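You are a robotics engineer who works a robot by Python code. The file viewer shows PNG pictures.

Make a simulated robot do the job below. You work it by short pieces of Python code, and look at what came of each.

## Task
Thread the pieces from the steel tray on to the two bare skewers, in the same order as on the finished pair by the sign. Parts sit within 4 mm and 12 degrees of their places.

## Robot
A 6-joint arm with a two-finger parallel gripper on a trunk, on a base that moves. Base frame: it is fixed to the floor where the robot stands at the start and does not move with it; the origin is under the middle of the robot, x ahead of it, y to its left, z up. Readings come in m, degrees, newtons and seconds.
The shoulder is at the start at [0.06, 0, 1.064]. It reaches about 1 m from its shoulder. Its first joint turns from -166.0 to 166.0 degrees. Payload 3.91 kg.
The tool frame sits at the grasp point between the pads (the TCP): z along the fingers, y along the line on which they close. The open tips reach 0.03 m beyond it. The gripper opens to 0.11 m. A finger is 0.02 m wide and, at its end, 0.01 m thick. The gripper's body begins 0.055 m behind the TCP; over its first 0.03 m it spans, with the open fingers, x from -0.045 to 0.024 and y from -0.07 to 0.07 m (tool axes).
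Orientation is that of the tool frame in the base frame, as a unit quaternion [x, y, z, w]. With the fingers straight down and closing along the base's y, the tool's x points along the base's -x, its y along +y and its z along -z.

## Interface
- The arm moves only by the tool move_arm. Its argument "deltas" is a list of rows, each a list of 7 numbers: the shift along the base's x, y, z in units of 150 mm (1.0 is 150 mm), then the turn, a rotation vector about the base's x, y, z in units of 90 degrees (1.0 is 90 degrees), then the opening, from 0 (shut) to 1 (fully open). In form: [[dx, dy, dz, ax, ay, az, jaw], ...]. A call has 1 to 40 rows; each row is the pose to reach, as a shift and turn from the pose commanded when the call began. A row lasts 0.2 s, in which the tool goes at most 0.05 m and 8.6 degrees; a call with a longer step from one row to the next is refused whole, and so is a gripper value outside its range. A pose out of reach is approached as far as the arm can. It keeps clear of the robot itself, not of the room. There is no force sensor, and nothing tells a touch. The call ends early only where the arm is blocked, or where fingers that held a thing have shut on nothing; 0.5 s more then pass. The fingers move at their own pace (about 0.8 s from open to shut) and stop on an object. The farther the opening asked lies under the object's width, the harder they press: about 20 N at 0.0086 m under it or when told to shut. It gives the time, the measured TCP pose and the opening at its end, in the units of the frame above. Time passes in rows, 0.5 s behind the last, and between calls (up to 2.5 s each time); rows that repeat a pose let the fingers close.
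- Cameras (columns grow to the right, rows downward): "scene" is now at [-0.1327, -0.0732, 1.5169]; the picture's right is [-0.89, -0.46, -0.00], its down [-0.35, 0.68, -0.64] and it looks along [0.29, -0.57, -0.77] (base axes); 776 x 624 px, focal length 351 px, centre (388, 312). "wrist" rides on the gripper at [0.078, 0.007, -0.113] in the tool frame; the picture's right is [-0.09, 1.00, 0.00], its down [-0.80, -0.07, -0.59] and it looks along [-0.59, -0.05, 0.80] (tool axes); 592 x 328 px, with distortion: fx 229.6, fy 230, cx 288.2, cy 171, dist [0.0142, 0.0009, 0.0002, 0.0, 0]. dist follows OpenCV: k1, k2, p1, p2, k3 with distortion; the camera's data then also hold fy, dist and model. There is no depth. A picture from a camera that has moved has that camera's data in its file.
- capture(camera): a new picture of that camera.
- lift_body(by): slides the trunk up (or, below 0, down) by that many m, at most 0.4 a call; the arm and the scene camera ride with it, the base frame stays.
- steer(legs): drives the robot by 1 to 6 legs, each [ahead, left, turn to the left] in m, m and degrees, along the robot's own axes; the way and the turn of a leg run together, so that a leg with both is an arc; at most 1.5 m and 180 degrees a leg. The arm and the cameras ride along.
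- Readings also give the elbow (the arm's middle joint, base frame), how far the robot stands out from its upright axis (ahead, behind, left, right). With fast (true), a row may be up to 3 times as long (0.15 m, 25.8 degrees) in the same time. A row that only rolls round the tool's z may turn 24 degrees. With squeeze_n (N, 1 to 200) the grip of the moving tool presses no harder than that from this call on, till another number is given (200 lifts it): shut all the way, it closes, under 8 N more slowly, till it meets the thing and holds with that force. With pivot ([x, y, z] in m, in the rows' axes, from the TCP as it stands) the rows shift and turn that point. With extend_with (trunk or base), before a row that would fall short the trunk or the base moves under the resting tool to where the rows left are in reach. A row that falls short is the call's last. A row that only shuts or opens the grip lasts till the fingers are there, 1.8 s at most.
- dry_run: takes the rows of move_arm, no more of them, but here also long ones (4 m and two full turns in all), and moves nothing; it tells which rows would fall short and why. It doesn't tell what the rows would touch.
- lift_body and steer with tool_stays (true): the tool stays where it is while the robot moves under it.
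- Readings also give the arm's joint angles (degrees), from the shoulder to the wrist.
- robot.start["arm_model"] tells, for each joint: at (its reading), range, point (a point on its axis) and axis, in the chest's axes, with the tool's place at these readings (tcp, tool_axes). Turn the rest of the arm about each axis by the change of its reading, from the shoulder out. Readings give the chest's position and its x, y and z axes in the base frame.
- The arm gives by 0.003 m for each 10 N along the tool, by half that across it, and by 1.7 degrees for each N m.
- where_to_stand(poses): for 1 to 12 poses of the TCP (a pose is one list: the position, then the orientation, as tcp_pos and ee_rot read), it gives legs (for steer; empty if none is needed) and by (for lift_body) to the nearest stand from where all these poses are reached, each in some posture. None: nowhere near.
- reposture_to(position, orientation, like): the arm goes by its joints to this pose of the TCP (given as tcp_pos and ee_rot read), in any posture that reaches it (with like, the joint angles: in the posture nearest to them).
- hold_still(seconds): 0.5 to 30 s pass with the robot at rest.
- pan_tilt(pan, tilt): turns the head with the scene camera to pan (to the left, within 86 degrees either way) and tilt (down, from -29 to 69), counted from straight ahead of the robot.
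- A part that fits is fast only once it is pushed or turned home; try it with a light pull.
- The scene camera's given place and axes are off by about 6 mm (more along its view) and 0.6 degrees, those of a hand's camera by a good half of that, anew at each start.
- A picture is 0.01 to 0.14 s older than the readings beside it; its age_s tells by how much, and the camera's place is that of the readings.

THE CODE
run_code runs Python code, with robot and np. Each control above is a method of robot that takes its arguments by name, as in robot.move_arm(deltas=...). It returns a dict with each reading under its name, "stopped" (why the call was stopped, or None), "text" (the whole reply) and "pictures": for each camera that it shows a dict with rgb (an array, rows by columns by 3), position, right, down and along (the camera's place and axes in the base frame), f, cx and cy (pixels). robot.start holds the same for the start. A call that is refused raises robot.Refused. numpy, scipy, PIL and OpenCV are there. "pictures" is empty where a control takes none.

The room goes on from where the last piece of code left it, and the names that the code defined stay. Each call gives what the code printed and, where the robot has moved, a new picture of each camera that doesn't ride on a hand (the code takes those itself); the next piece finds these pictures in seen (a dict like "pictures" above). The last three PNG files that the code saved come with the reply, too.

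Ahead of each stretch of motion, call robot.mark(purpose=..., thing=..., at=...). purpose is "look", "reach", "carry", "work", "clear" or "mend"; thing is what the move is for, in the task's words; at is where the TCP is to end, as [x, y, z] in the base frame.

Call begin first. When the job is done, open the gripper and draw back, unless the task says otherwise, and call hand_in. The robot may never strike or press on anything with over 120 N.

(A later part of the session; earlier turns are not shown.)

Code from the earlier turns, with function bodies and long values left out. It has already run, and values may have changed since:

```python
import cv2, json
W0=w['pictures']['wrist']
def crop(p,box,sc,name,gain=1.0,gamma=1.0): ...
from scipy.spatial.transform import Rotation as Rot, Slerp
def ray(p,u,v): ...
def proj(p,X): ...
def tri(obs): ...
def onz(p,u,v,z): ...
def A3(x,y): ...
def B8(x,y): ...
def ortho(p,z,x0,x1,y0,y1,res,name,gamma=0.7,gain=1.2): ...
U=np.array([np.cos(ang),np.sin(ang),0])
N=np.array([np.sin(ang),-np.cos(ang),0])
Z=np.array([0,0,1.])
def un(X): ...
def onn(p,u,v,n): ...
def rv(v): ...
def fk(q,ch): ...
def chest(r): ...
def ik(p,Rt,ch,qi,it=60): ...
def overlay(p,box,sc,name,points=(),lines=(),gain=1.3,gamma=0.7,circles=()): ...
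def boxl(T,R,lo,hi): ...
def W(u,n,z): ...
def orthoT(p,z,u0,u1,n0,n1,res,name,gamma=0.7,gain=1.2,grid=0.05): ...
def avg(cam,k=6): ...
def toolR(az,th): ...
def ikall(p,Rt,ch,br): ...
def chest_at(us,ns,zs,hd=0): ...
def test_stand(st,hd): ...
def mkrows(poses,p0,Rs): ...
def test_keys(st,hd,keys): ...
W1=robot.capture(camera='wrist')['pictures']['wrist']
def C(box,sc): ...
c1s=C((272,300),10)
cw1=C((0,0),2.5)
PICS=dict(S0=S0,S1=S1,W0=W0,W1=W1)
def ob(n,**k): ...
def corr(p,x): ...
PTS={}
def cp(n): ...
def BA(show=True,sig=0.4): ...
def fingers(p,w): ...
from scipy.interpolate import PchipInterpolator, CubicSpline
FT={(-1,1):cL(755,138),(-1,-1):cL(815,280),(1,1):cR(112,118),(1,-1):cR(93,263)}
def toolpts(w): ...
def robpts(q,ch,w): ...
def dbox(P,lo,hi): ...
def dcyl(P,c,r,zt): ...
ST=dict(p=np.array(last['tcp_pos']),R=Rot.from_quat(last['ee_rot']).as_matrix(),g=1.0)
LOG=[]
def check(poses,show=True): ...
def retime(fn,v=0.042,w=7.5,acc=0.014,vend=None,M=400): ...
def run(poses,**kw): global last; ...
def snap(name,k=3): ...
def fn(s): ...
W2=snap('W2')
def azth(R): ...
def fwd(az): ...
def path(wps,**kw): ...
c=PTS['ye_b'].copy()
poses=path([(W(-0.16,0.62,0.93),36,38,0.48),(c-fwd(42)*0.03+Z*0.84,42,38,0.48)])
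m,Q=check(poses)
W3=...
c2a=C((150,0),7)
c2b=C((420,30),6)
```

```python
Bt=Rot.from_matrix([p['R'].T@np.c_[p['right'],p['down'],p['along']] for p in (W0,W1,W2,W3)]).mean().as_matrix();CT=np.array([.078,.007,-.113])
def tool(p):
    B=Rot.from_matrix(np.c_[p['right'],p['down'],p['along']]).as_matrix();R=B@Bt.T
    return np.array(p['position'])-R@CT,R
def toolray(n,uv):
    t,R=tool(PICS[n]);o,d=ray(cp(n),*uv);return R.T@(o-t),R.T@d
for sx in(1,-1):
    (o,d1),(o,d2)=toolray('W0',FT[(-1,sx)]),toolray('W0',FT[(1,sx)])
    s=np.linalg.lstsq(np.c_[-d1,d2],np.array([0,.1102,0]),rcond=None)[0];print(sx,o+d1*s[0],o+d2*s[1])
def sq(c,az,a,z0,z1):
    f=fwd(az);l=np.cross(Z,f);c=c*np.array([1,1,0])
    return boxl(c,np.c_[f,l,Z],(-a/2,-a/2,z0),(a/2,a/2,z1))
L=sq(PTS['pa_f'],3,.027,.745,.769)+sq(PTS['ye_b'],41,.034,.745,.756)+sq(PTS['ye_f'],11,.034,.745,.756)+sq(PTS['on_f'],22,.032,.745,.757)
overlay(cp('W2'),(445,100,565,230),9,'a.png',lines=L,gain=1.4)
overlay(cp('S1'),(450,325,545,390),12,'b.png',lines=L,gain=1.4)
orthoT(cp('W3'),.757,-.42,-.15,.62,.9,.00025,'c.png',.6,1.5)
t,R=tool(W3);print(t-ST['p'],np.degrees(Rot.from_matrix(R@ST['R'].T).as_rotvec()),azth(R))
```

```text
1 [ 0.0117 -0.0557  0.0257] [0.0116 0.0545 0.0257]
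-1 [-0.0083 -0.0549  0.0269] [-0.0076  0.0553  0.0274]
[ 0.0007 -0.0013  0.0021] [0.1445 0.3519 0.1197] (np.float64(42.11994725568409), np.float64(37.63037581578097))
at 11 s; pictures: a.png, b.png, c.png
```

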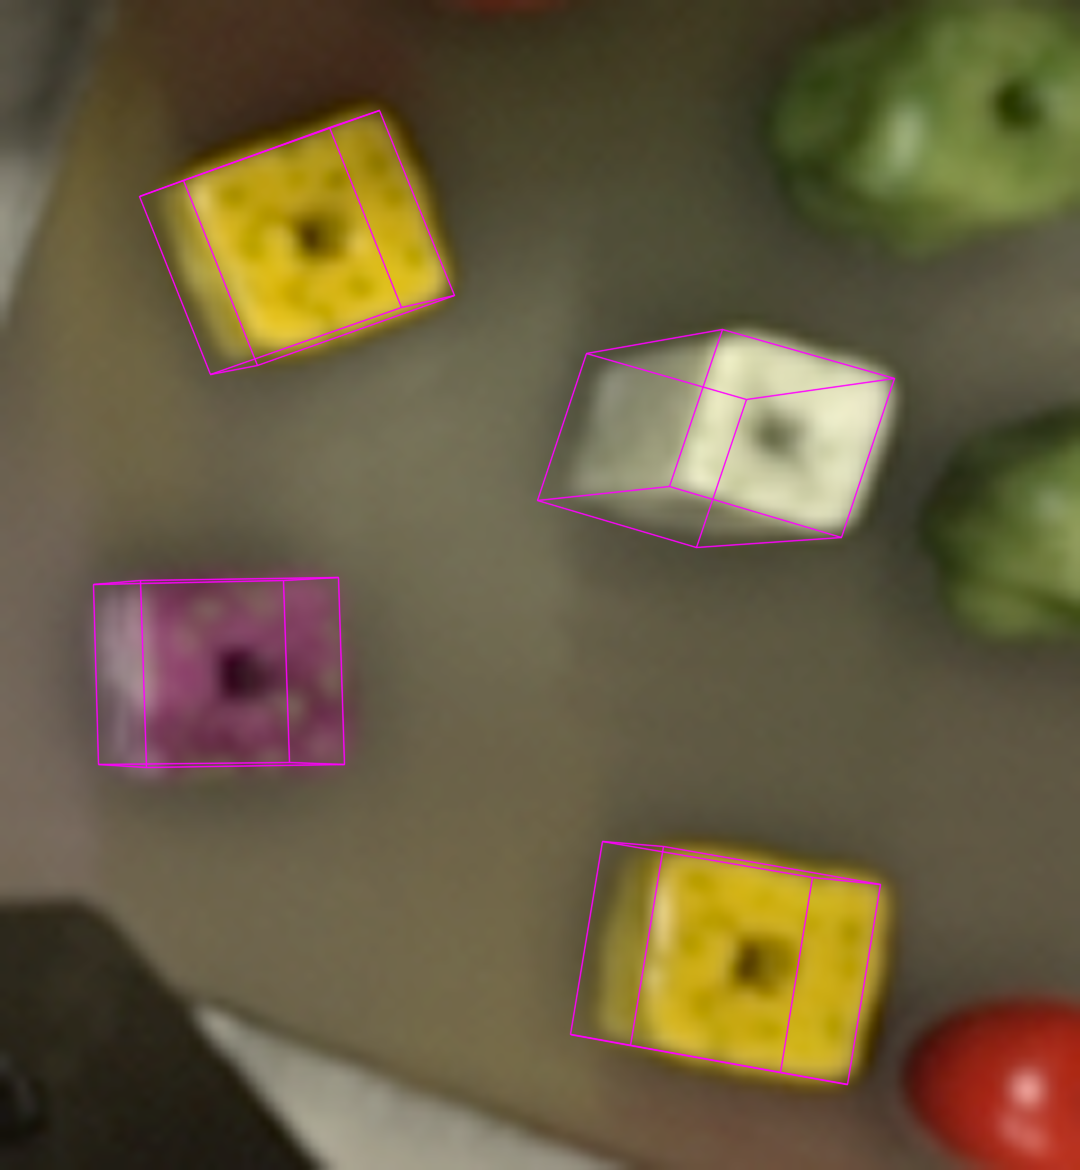

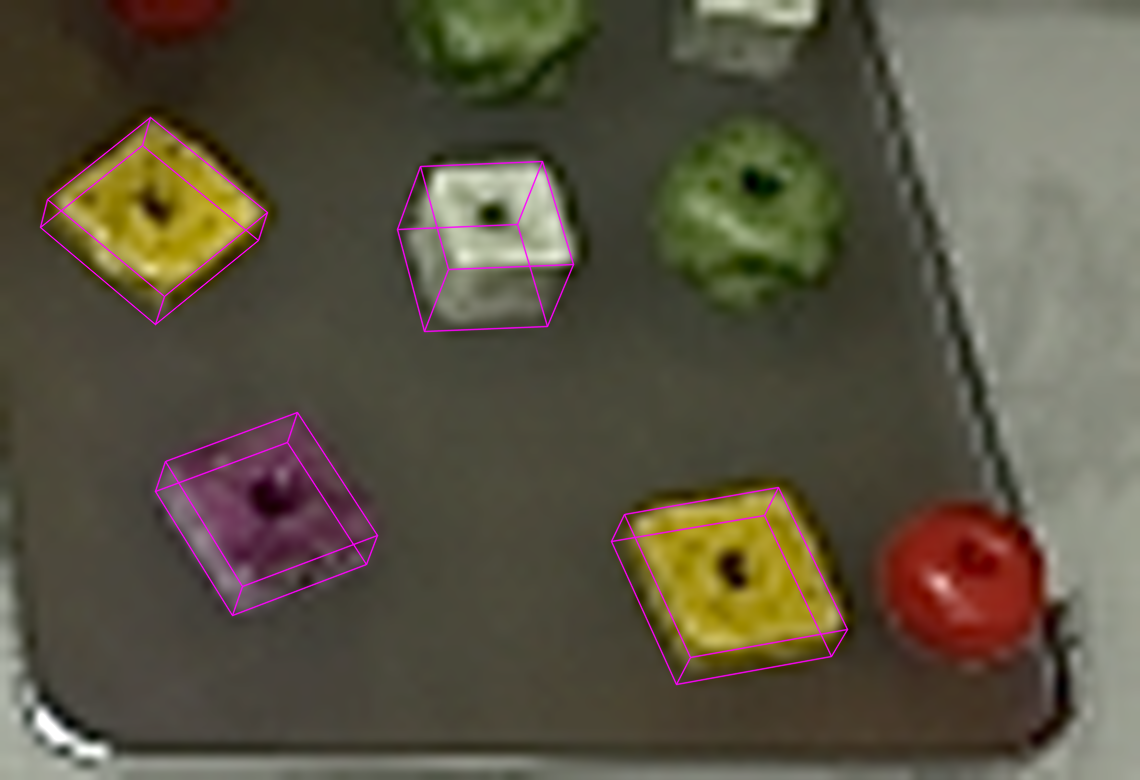

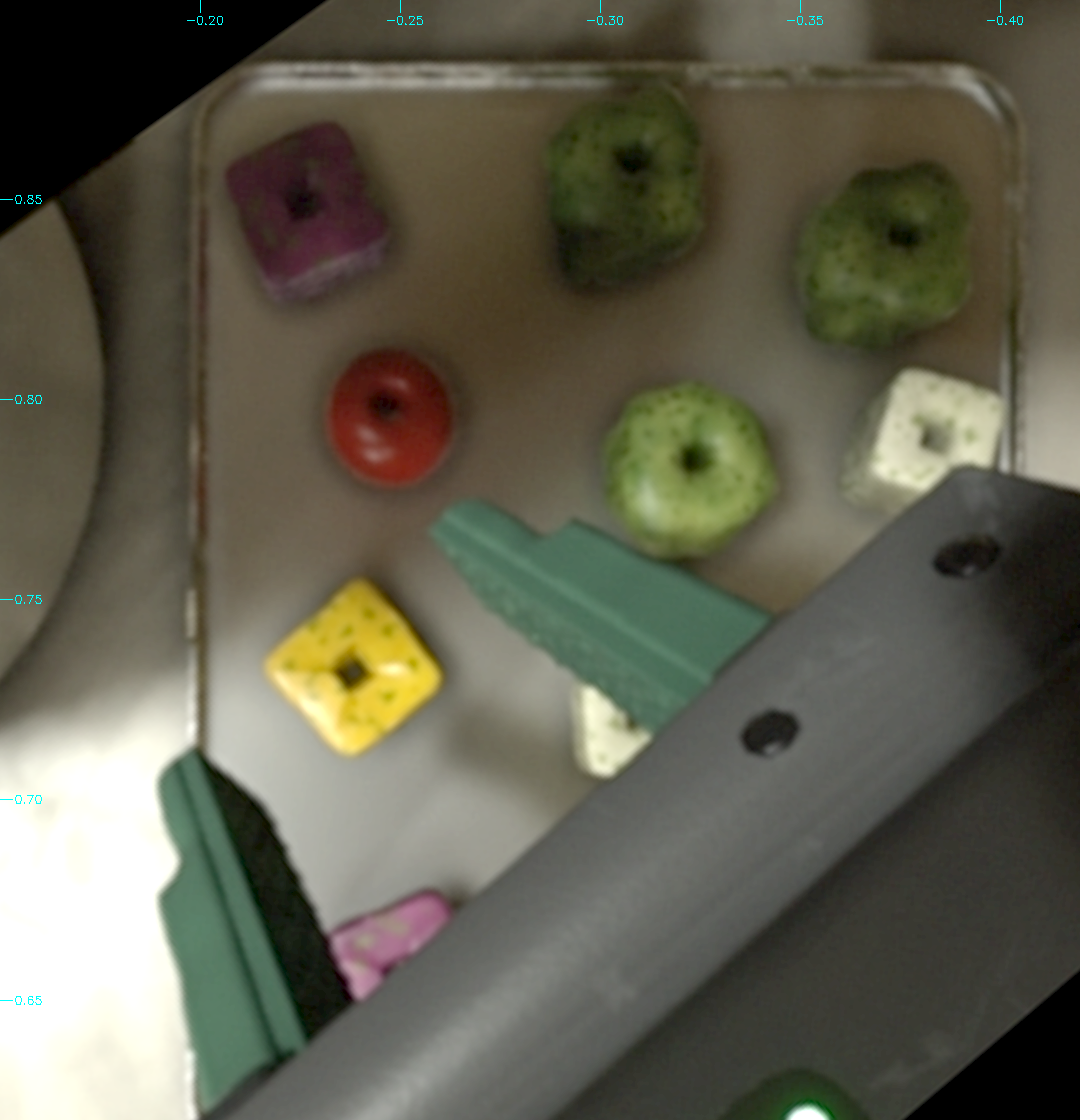

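```python
ZF=0.7475
def bias(n): 
    p=PICS[n];return tool(p)[0]-p['pc']
TIPLO=np.array([-.008,0,.027]);TIPFR=np.array([.0117,0,.026])
def grasp_tcp(c,az,th,clear=0.0015,df=0.0012):
    R=toolR(az,th-0.3);lo=R@TIPLO
    p=np.array([c[0],c[1],ZF+clear])-fwd(az)*df-lo
    return p
gp=grasp_tcp(PTS['ye_b'],41,38)-bias('W3');print(un(gp))
poses=path([(gp+Z*0.025-fwd(41)*0.002,41,38,0.42),(gp,41,38,0.42)],v=0.02,acc=0.006,vend=0.5)
check(poses)
r=run(poses,squeeze_n=10);W4=snap('W4');crop(W4,(0,0,592,328),2.5,'a.png',1,0.7)
overlay(cp('W4'),(220,90,370,220),8,'b.png',points=[PTS['ye_b']],lines=sq(PTS['ye_b'],41,.034,ZF,.756))
print(bias('W4'),un(tool(W4)[0]+tool(W4)[1]@TIPLO))
```

```text
[-0.2457  0.7222  0.7732]
9 rows; clear {'filter': 0.057, 'ledge': 0.019, 'table': 0.005} 
 qmin [109.  67.  53.  42.  60.  67.] qmax [110.  74.  55.  45.  65.  69.] dq [0. 1. 0. 1. 1. 0.] end [109.  74.  53.  45.  60.  67.]
t 13.5 err mm [-0.3 -0.4  0.7] deg [0.17 0.08 0.43] grip 0.046 q [109.3, 73.9, 0.0, 53.2, 44.8, 60.3, 66.6] chest z 1.0647
[0.0015 0.0012 0.0018] [-0.2372  0.7289  0.7488]
at 14 s; pictures: scene, a.png, b.png
```

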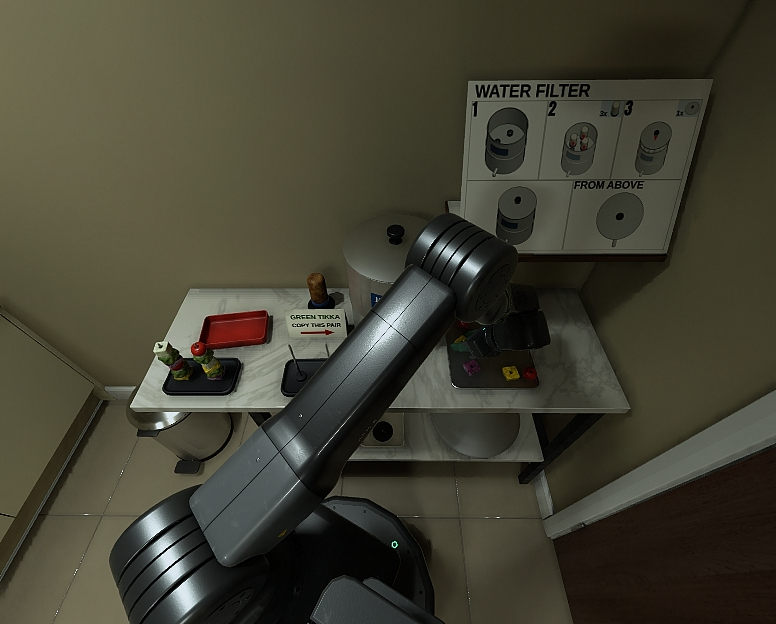

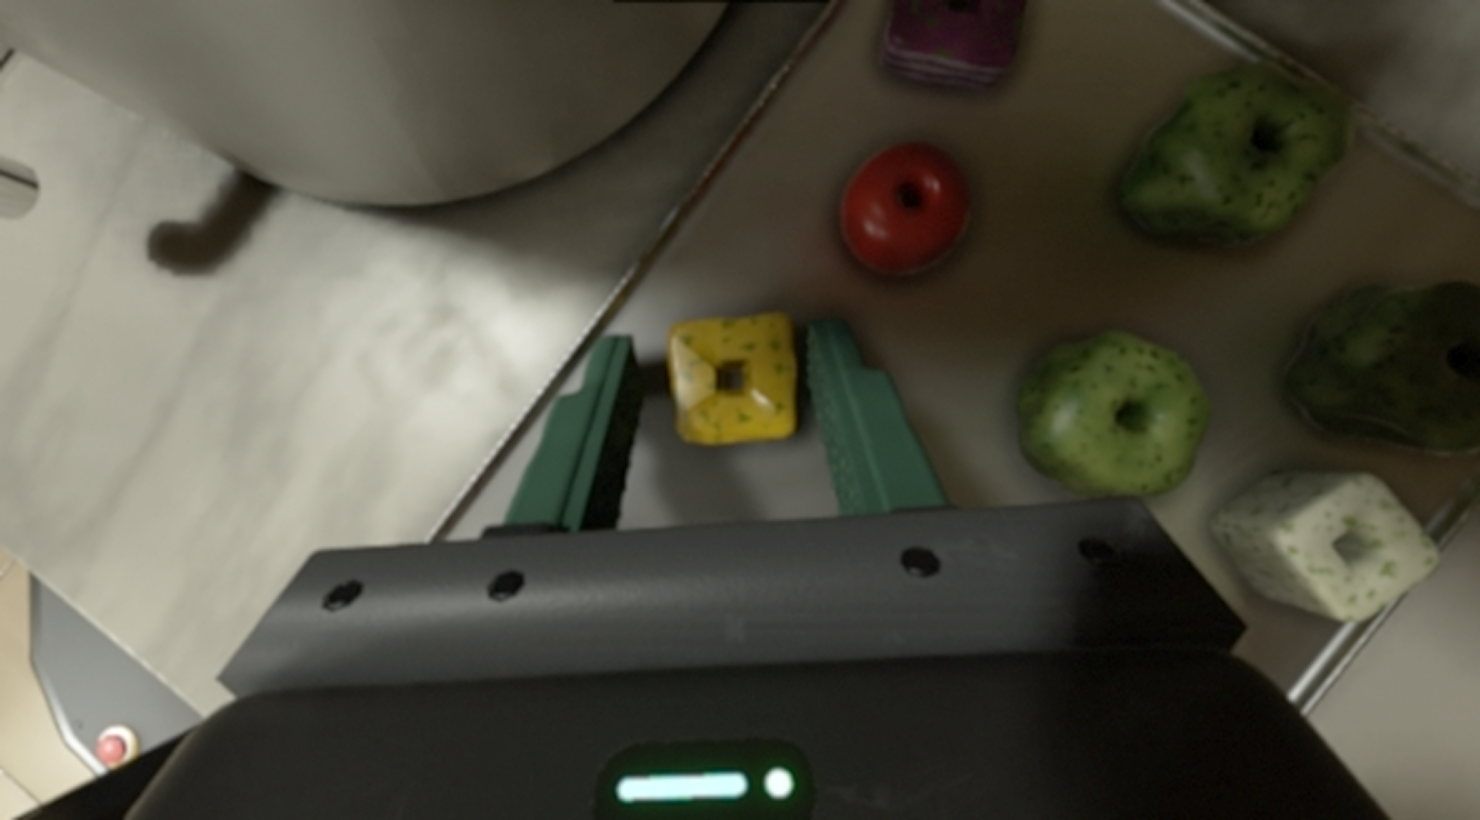

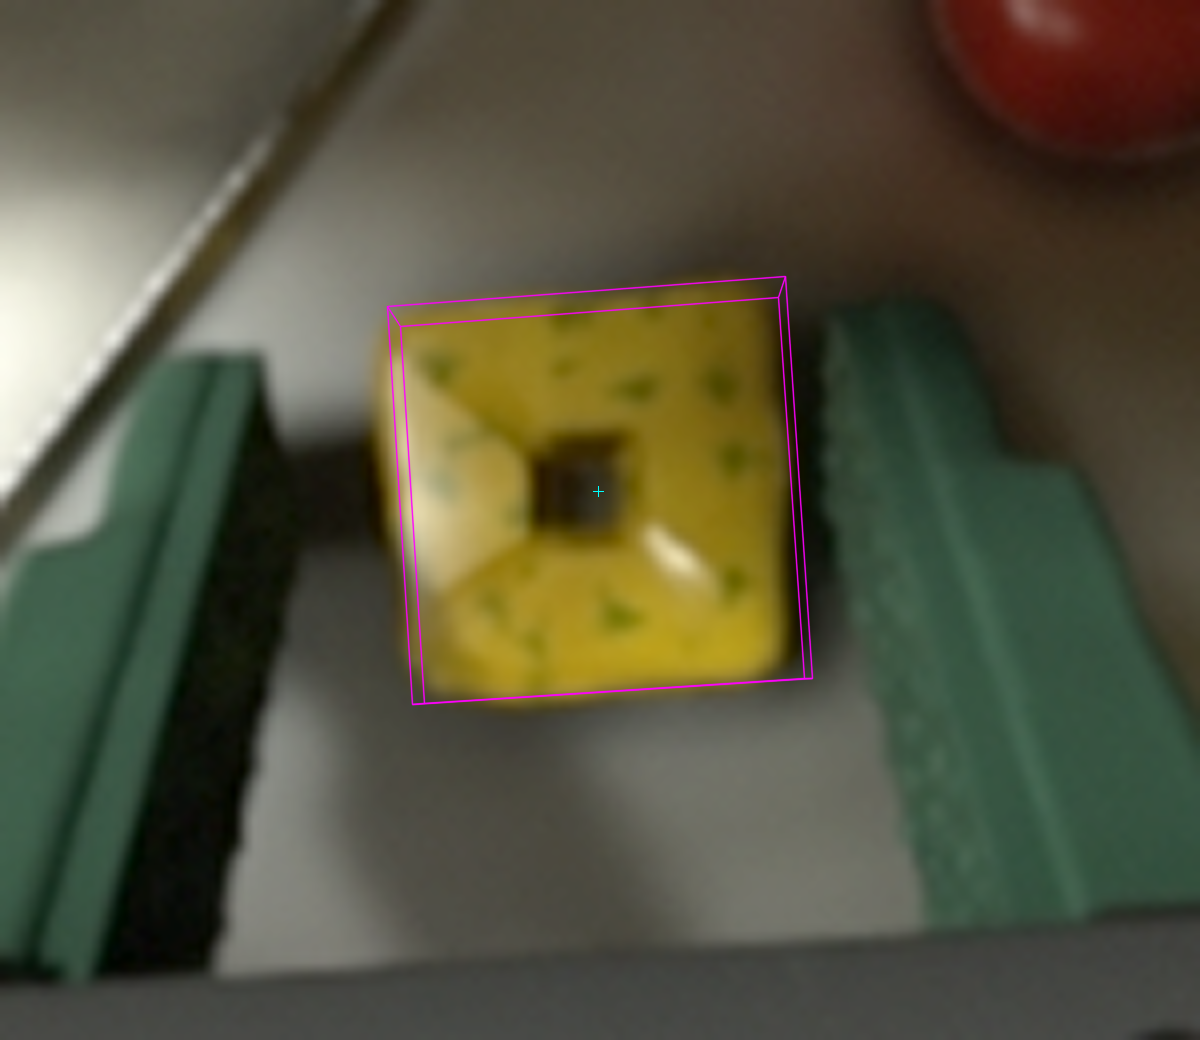

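```python
r=run([(ST['p'],ST['R'],0.0)],squeeze_n=10);W5=snap('W5')
overlay(cp('W5'),(220,90,370,220),8,'b.png',points=[PTS['ye_b']])
print(bias('W5'),W5['position']-W4['position'],W5['along']-W4['along'])
def shift(a,b,box):
    f=lambda p:cv2.cvtColor(p['rgb'][box[1]:box[3],box[0]:box[2]],cv2.COLOR_RGB2GRAY).astype(np.float32)
    M=np.eye(2,3,dtype=np.float32);cc,M=cv2.findTransformECC(f(a),f(b),M,cv2.MOTION_TRANSLATION);return M[:,2]
print(shift(W4,W5,(400,20,560,190)),shift(W4,W5,(30,40,200,180)))
```

```text
t 14.7 err mm [-0.2 -0.7  0.6] deg [ 0.38 -0.1   0.41] grip 0.0336 q [109.4, 74.0, 0.0, 53.1, 44.9, 60.5, 66.7] chest z 1.0647
[ 0.0005 -0.0007  0.0023] [-0.0014 -0.002   0.0004] [0.0029 0.0009 0.0003]
[-0.0111  0.275 ] [0.2709 0.643 ]
at 15 s; pictures: scene, b.png
```

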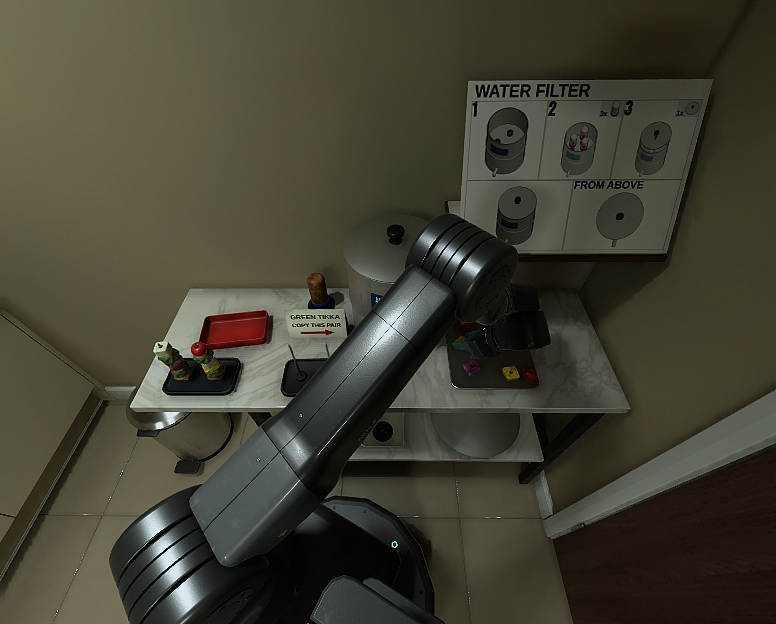

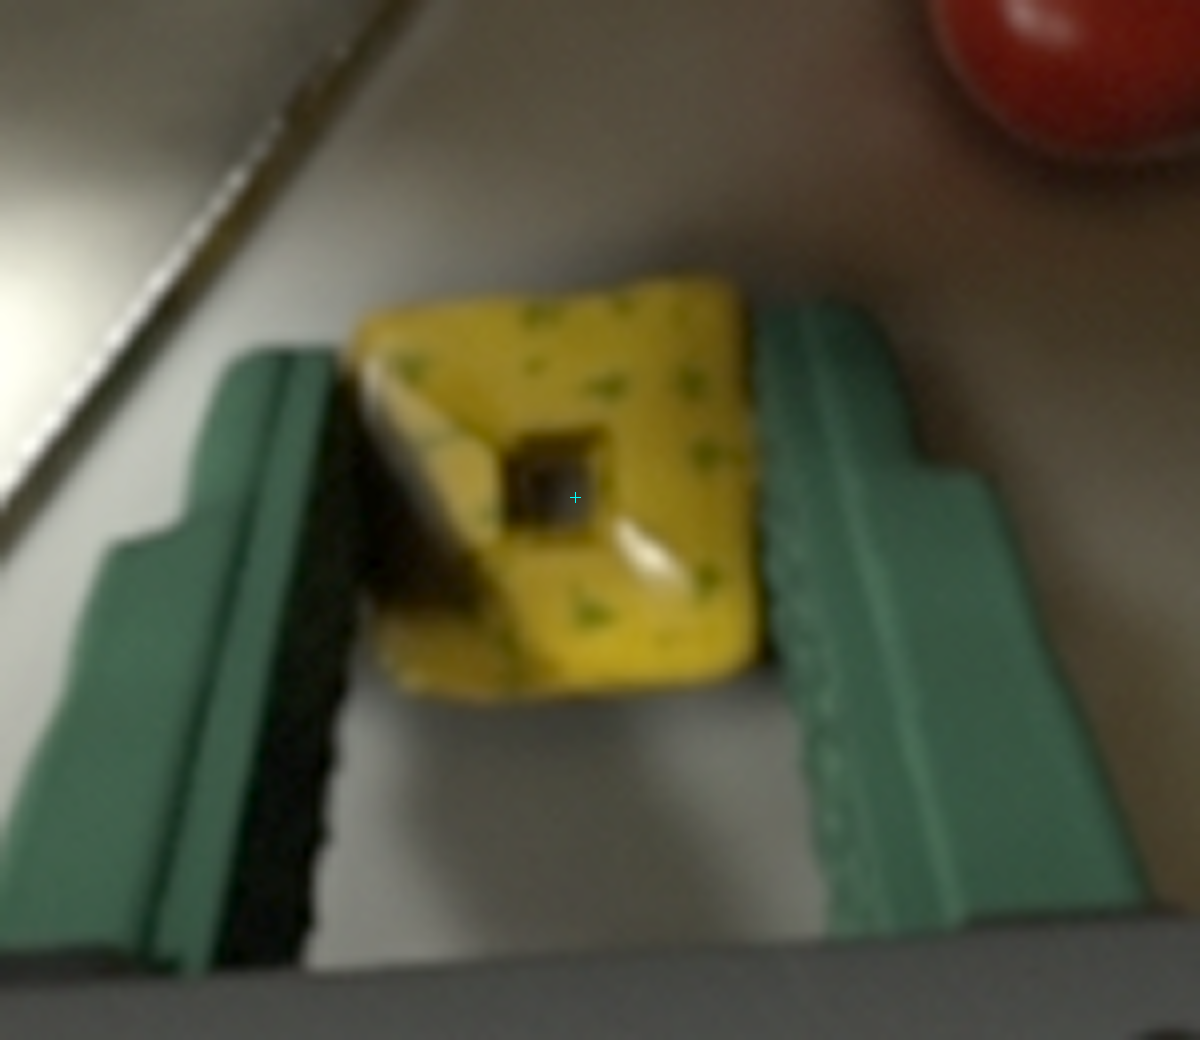

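```python
BC=np.array([0.0009,-0.0012,0.0019]);BT=np.array([0.0012,-0.0007,0.0015])
def fuse(p):
    if 'raw' not in p: p['raw']={k:np.array(p[k]) for k in('position','right','down','along')}
    t,R=tool(p['raw'])
    if 'pc' in p:
        t=0.45*(p['pc']+BC)+0.45*(p['tcp']+BT)+0.1*t
        R=Rot.from_matrix([R,rv(np.radians([.17,.13,.27]))@p['Rc']]).mean().as_matrix()
    else: t=0.8*(p['tcp']+BT)+0.2*t
    p['position']=t+R@CT;p['right'],p['down'],p['along']=(R@Bt).T
for n in PICS:
    if n[0]=='W':fuse(PICS[n])
_snap=snap
def snap(name,k=3):
    p=_snap(name,k);fuse(p);return p
SK=dict(L=W(.1712,.6304,.8935),R=W(.0916,.6314,.8935));AZ=dict(L=18,R=18)
HB=ST['p'][2]+BC[2]-ZF   # TCP above the held piece's bottom
print(HB)
def carry_path(sk,th,lift,hf=0.012,mid=None):
    az=AZ[sk];a0,t0=azth(ST['R']);p0=ST['p']
    pre=SK[sk]-fwd(az)*(0.032+hf)+Z*(0.012+HB)-BC
    w=[(p0+Z*lift-fwd(a0)*0.004,a0,t0,0)]+(mid or [])
    w+=[(W(-0.12,0.605,0.905),(a0+2*az)/3,th,0),(W(0.05,0.585,pre[2]+0.006),az+2,th,0),(pre,az,th,0)] if sk=='L' else [(W(-0.12,0.605,0.905),(a0+2*az)/3,th,0),(W(0.0,0.588,pre[2]),az+1,th,0),(pre,az,th,0)]
    return path(w,v=0.04,acc=0.01)
poses=carry_path('L',38,0.035,mid=[(W(-0.225,0.675,0.85),40,38,0)]);m,Q=check(poses)
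d=robot.dry_run(deltas=mkrows(poses,ST['p'],ST['R']))['text'];print(d)
print(Q.round())
```

```text
0.027582272922720197
17 rows; clear {'filter': 0.061, 'tap': 0.068, 'ledge': 0.023, 'table': 0.011, 'skL': 0.031, 'skR': 0.028} 
 qmin [76. 29. 53. 44. 19. 48.] qmax [112.  74. 122. 105.  62.  68.] dq [6. 5. 9. 8. 5. 4.] end [ 76.  30. 122. 105.  19.  48.]
every row is in reach
[[109.  74.  53.  45.  60.  67.]
 [109.  73.  53.  45.  60.  67.]
 [109.  72.  54.  45.  61.  68.]
 [110.  69.  56.  44.  62.  68.]
 [111.  64.  63.  45.  61.  66.]
 [112.  59.  71.  46.  58.  65.]
 [112.  54.  79.  49.  54.  64.]
 [111.  49.  87.  53.  49.  64.]
 [110.  44.  95.  57.  44.  64.]
 [107.  40. 100.  61.  41.  64.]
 [104.  37. 106.  65.  37.  64.]
 [ 99.  34. 110.  69.  34.  63.]
 [ 94.  31. 114.  74.  30.  63.]
 [ 89.  30. 117.  81.  26.  61.]
 [ 83.  29. 119.  90.  23.  58.]
 [ 79.  29. 121.  97.  21.  54.]
 [ 77.  30. 121. 103.  20.  50.]
 [ 76.  30. 122. 105.  19.  48.]]
at 15 s; pictures: scene
```

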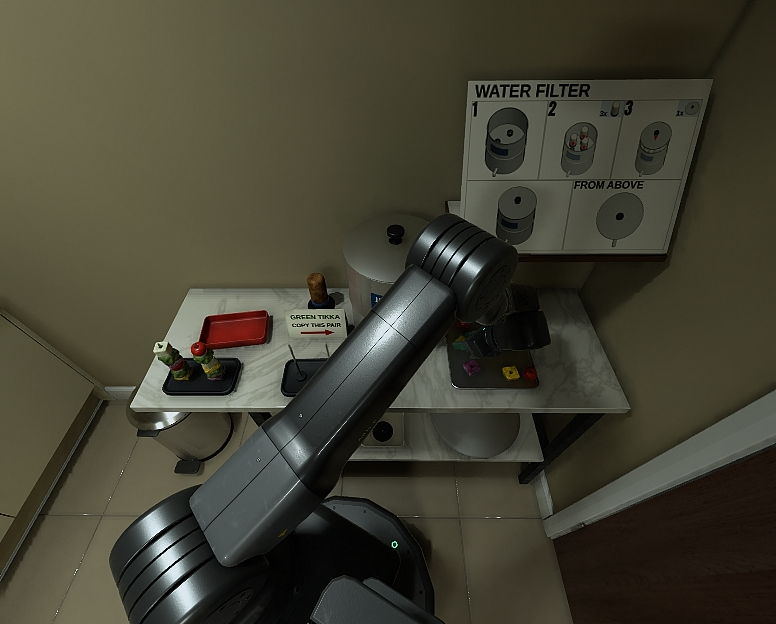

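```python
robot.mark(purpose='carry',thing='yellow pepper piece on to the left skewer',at=list(map(float,W(.1675,.619,.787))))
r=run(poses);W6=snap('W6')
overlay(cp('W6'),(0,0,592,328),2.5,'a.png',points=[SK['L'],SK['R'],PTS['baseL'],PTS['baseR']],gain=1,gamma=0.8)
overlay(cp('W6'),(240,70,430,190),7,'b.png',points=[SK['L'],SK['R'],PTS['baseL'],PTS['baseR']],gain=1.1)
```

```text
t 18.5 err mm [-0.1  0.2  0.7] deg [0.28 0.01 0.3 ] grip 0.0336 q [75.9, 29.1, 0.0, 121.4, 101.6, 19.0, 52.2] chest z 1.065
at 19 s; pictures: scene, a.png, b.png
```

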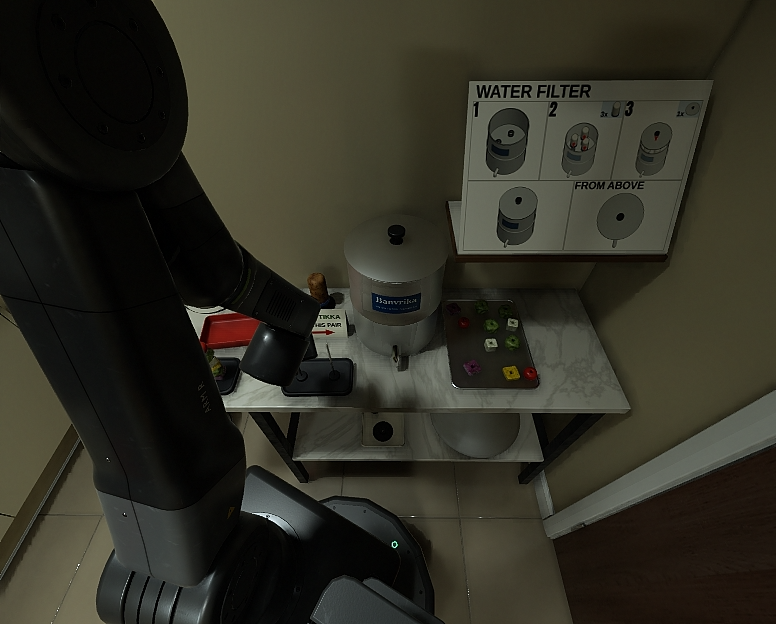

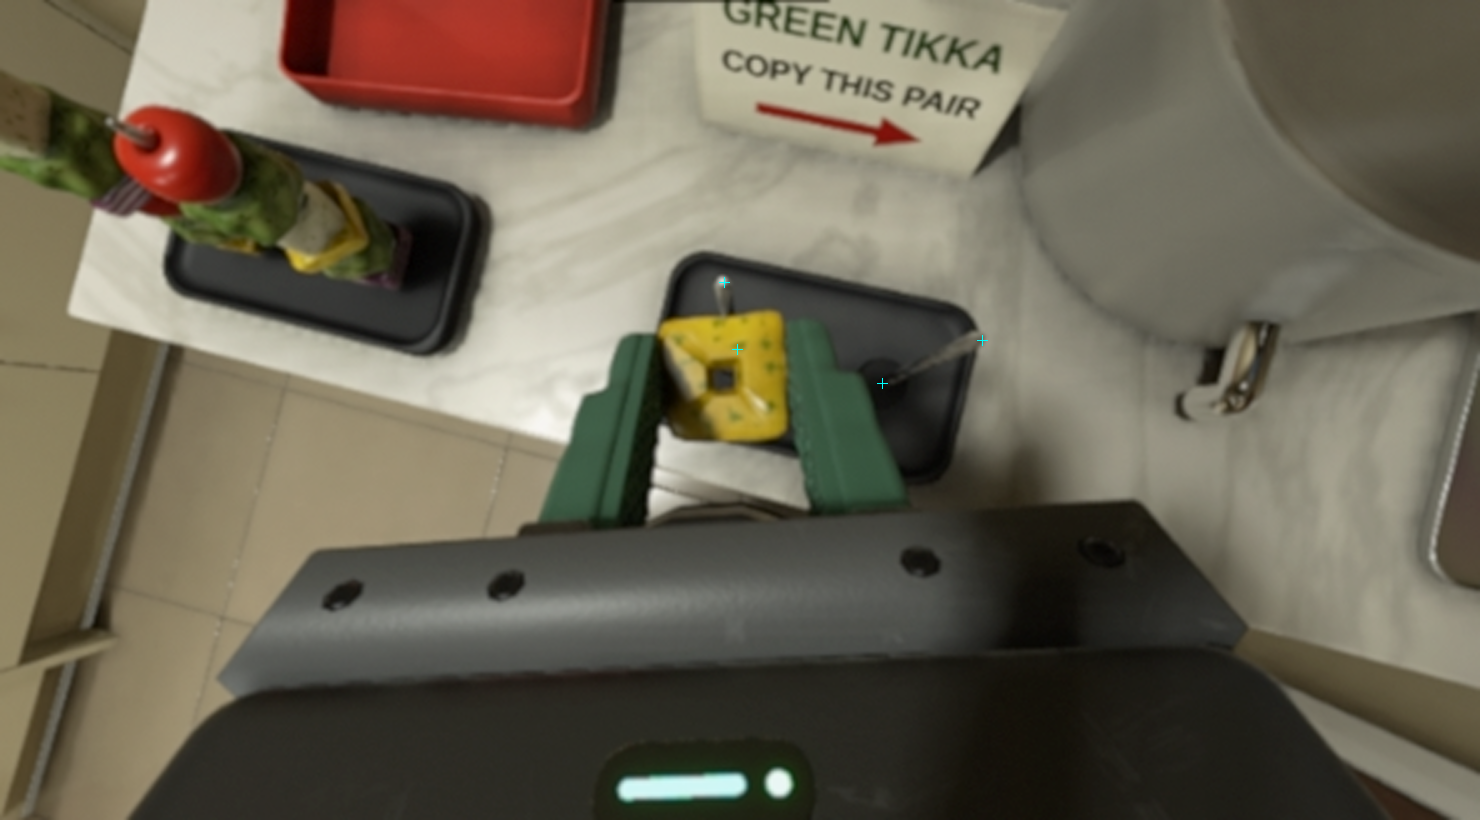

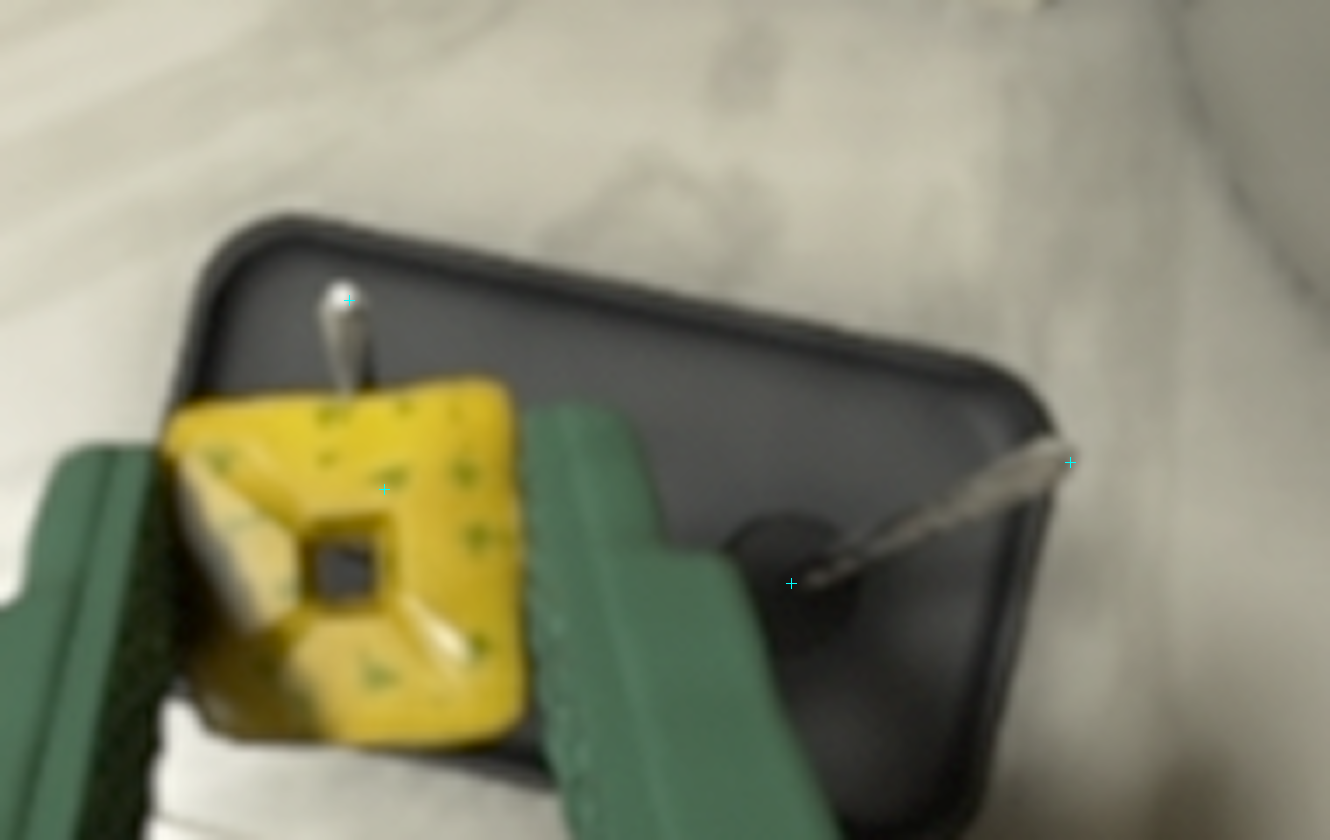

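```python
c6=C((240,70),7)
def align(n,sk,hole_uv,tip_uv,h):
    p=cp(n);t,R=tool(PICS[n])
    H=onz(p,*hole_uv,t[2]-HB+h);T=onz(p,*tip_uv,SK[sk][2])
    az=azth(ST['R'])[0]
    print('hole f,left',((H-t)@fwd(az)*1e3).round(1),((H-t)@np.cross(Z,fwd(az))*1e3).round(1),'tip',un(T),'dev',(un(T-SK[sk])*1e3).round(1))
    d=T-H;d[2]=0;return ST['p']+d
tg=align('W6','L',c6(346,566),c6(344,299),0.007)
print(un(onz(cp('W6'),*c6(1060,452),.8935)))
poses=path([(tg-Z*0.003-fwd(18)*0.005,18,38,0),(tg-Z*0.008,18,38,0)],v=0.015,acc=0.006)
r=run(poses);W7=snap('W7')
overlay(cp('W7'),(250,110,330,190),12,'b.png',gain=1.1)
print(proj(cp('W7'),SK['L']),(proj(cp('W7'),SK['L'])-(250,110)+.5)*12)
```

```text
hole f,left 13.0 1.1 tip [0.1718 0.6304 0.8935] dev [ 0.6 -0.   0. ]
[0.0929 0.6322 0.8935]
t 19.9 err mm [ 0.1 -0.1  0.2] deg [0.38 0.12 0.24] grip 0.0336 q [72.8, 32.4, 0.0, 117.2, 102.3, 17.3, 54.2] chest z 1.065
[[290.5021 152.4901]] [[492.0255 515.8814]]
at 20 s; pictures: scene, b.png
```

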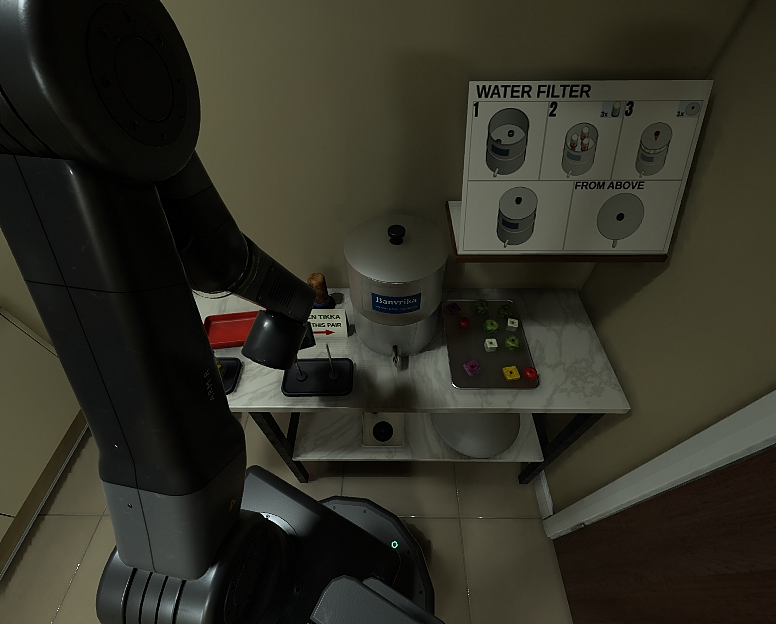

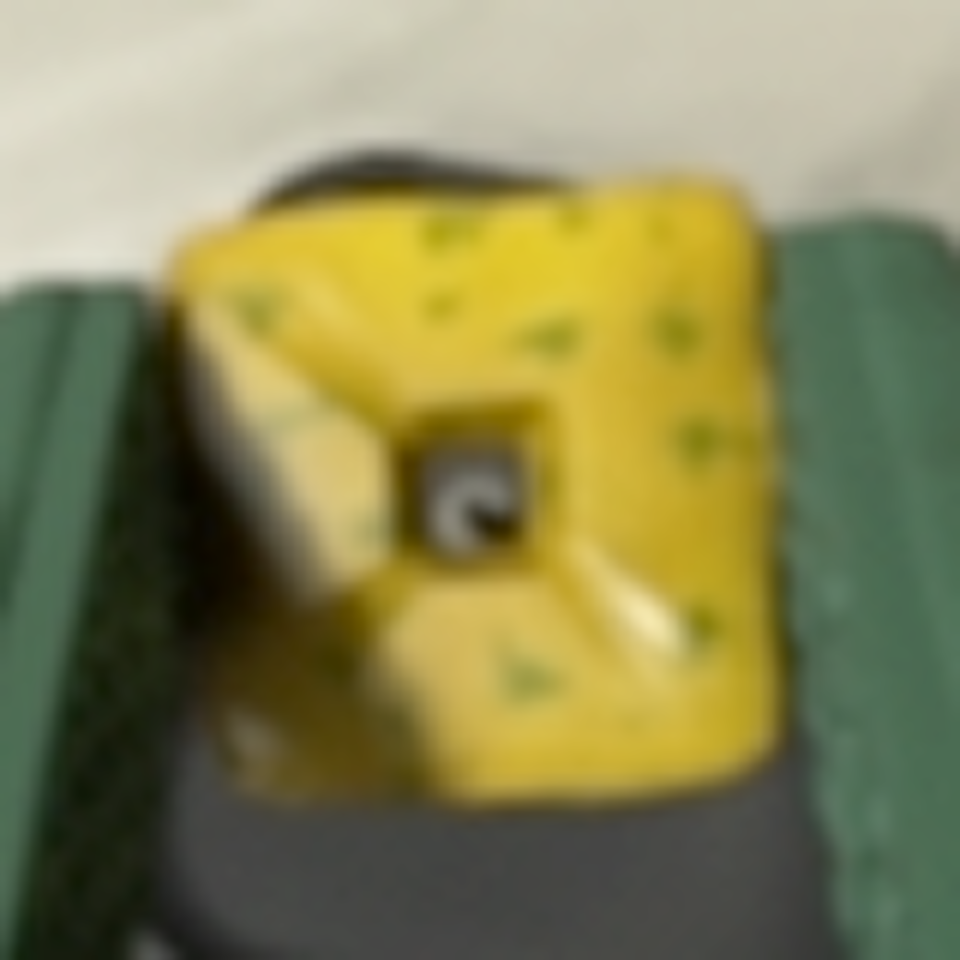

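```python
poses=path([(ST['p']-Z*0.03,18,38,0)],v=0.008,acc=0.003)
r=run(poses);W8=snap('W8')
overlay(cp('W8'),(240,70,460,200),6,'b.png',points=[SK['L'],SK['R'],PTS['baseR']],gain=1.1)
```

```text
t 21.5 err mm [1.4 0.5 1.6] deg [-0.02 -0.07  0.27] grip 0.0336 q [76.5, 39.0, 0.0, 118.7, 119.7, 22.0, 32.3] chest z 1.065
at 22 s; pictures: scene, b.png
```

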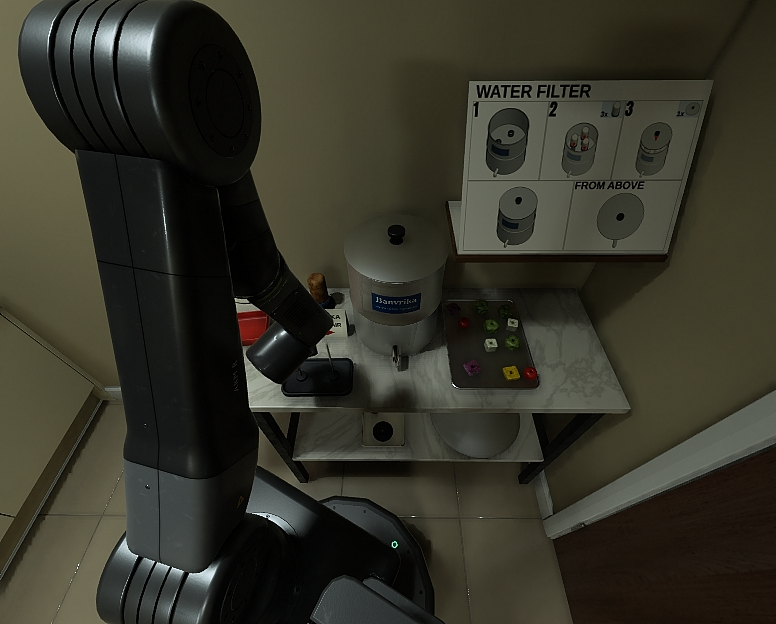

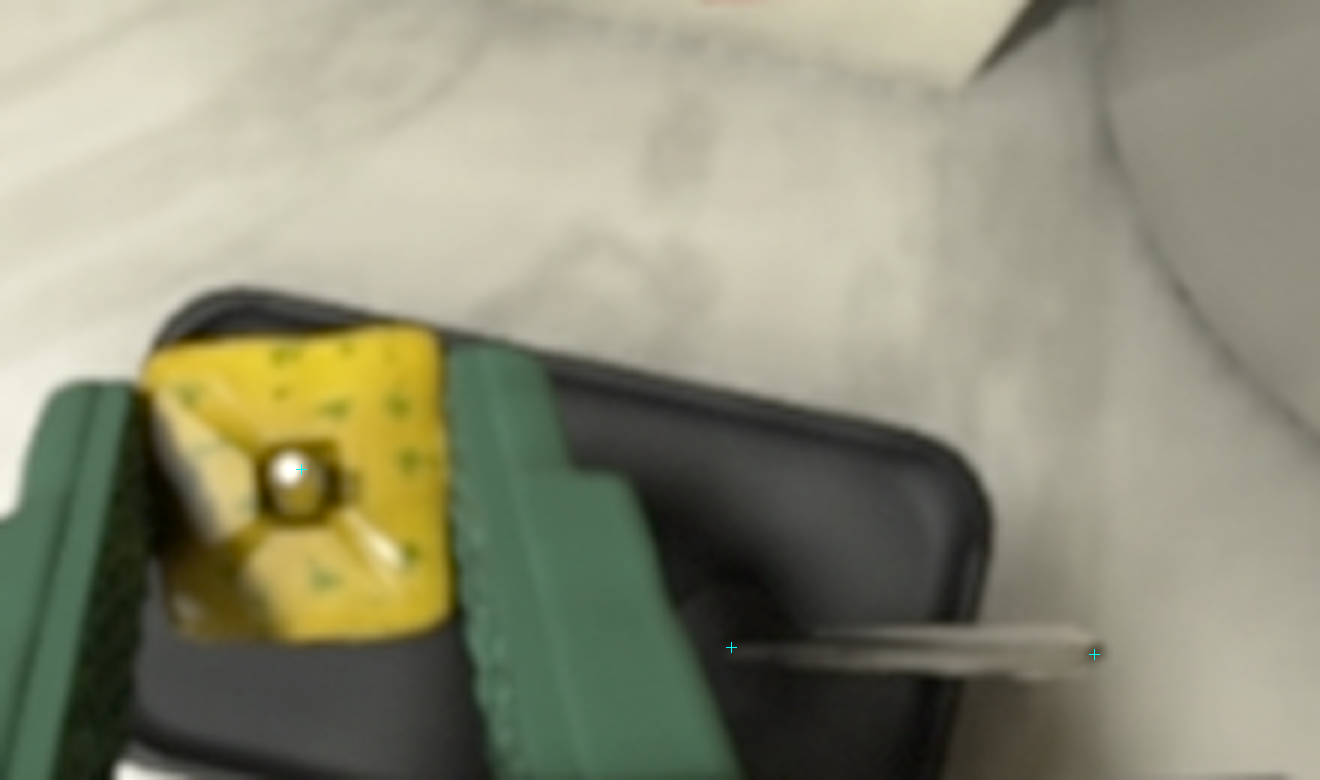

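```python
TOP=dict(L=0.7595,R=0.7595)
tg=ST['p'].copy();tg[2]=TOP['L']+0.0005+HB-BC[2]
poses=path([(tg,18,38,0)],v=0.018,acc=0.005,vend=0.4);check(poses)
r=run(poses);W9=snap('W9')
overlay(cp('W9'),(0,0,592,328),2.5,'a.png',points=[SK['L'],SK['R'],PTS['baseR']],gain=1,gamma=0.8)
overlay(cp('W9'),(220,0,460,220),5,'b.png',points=[SK['L'],SK['R'],PTS['baseR']],gain=1.3)
```

```text
13 rows; clear {'table': 0.017, 'sign': 0.102, 'skL': 0.01, 'skR': 0.016} 
 qmin [ 76.  39. 118. 120.  22.  -1.] qmax [ 81.  63. 119. 145.  39.  32.] dq [1. 3. 0. 4. 3. 6.] end [ 81.  63. 118. 145.  39.  -1.]
t 24.2 err mm [0.7 0.9 3.6] deg [-0.19 -0.22  0.5 ] grip 0.0338 q [81.0, 62.0, 0.0, 118.4, 143.9, 38.7, -0.4] chest z 1.0652
at 24 s; pictures: scene, a.png, b.png
```

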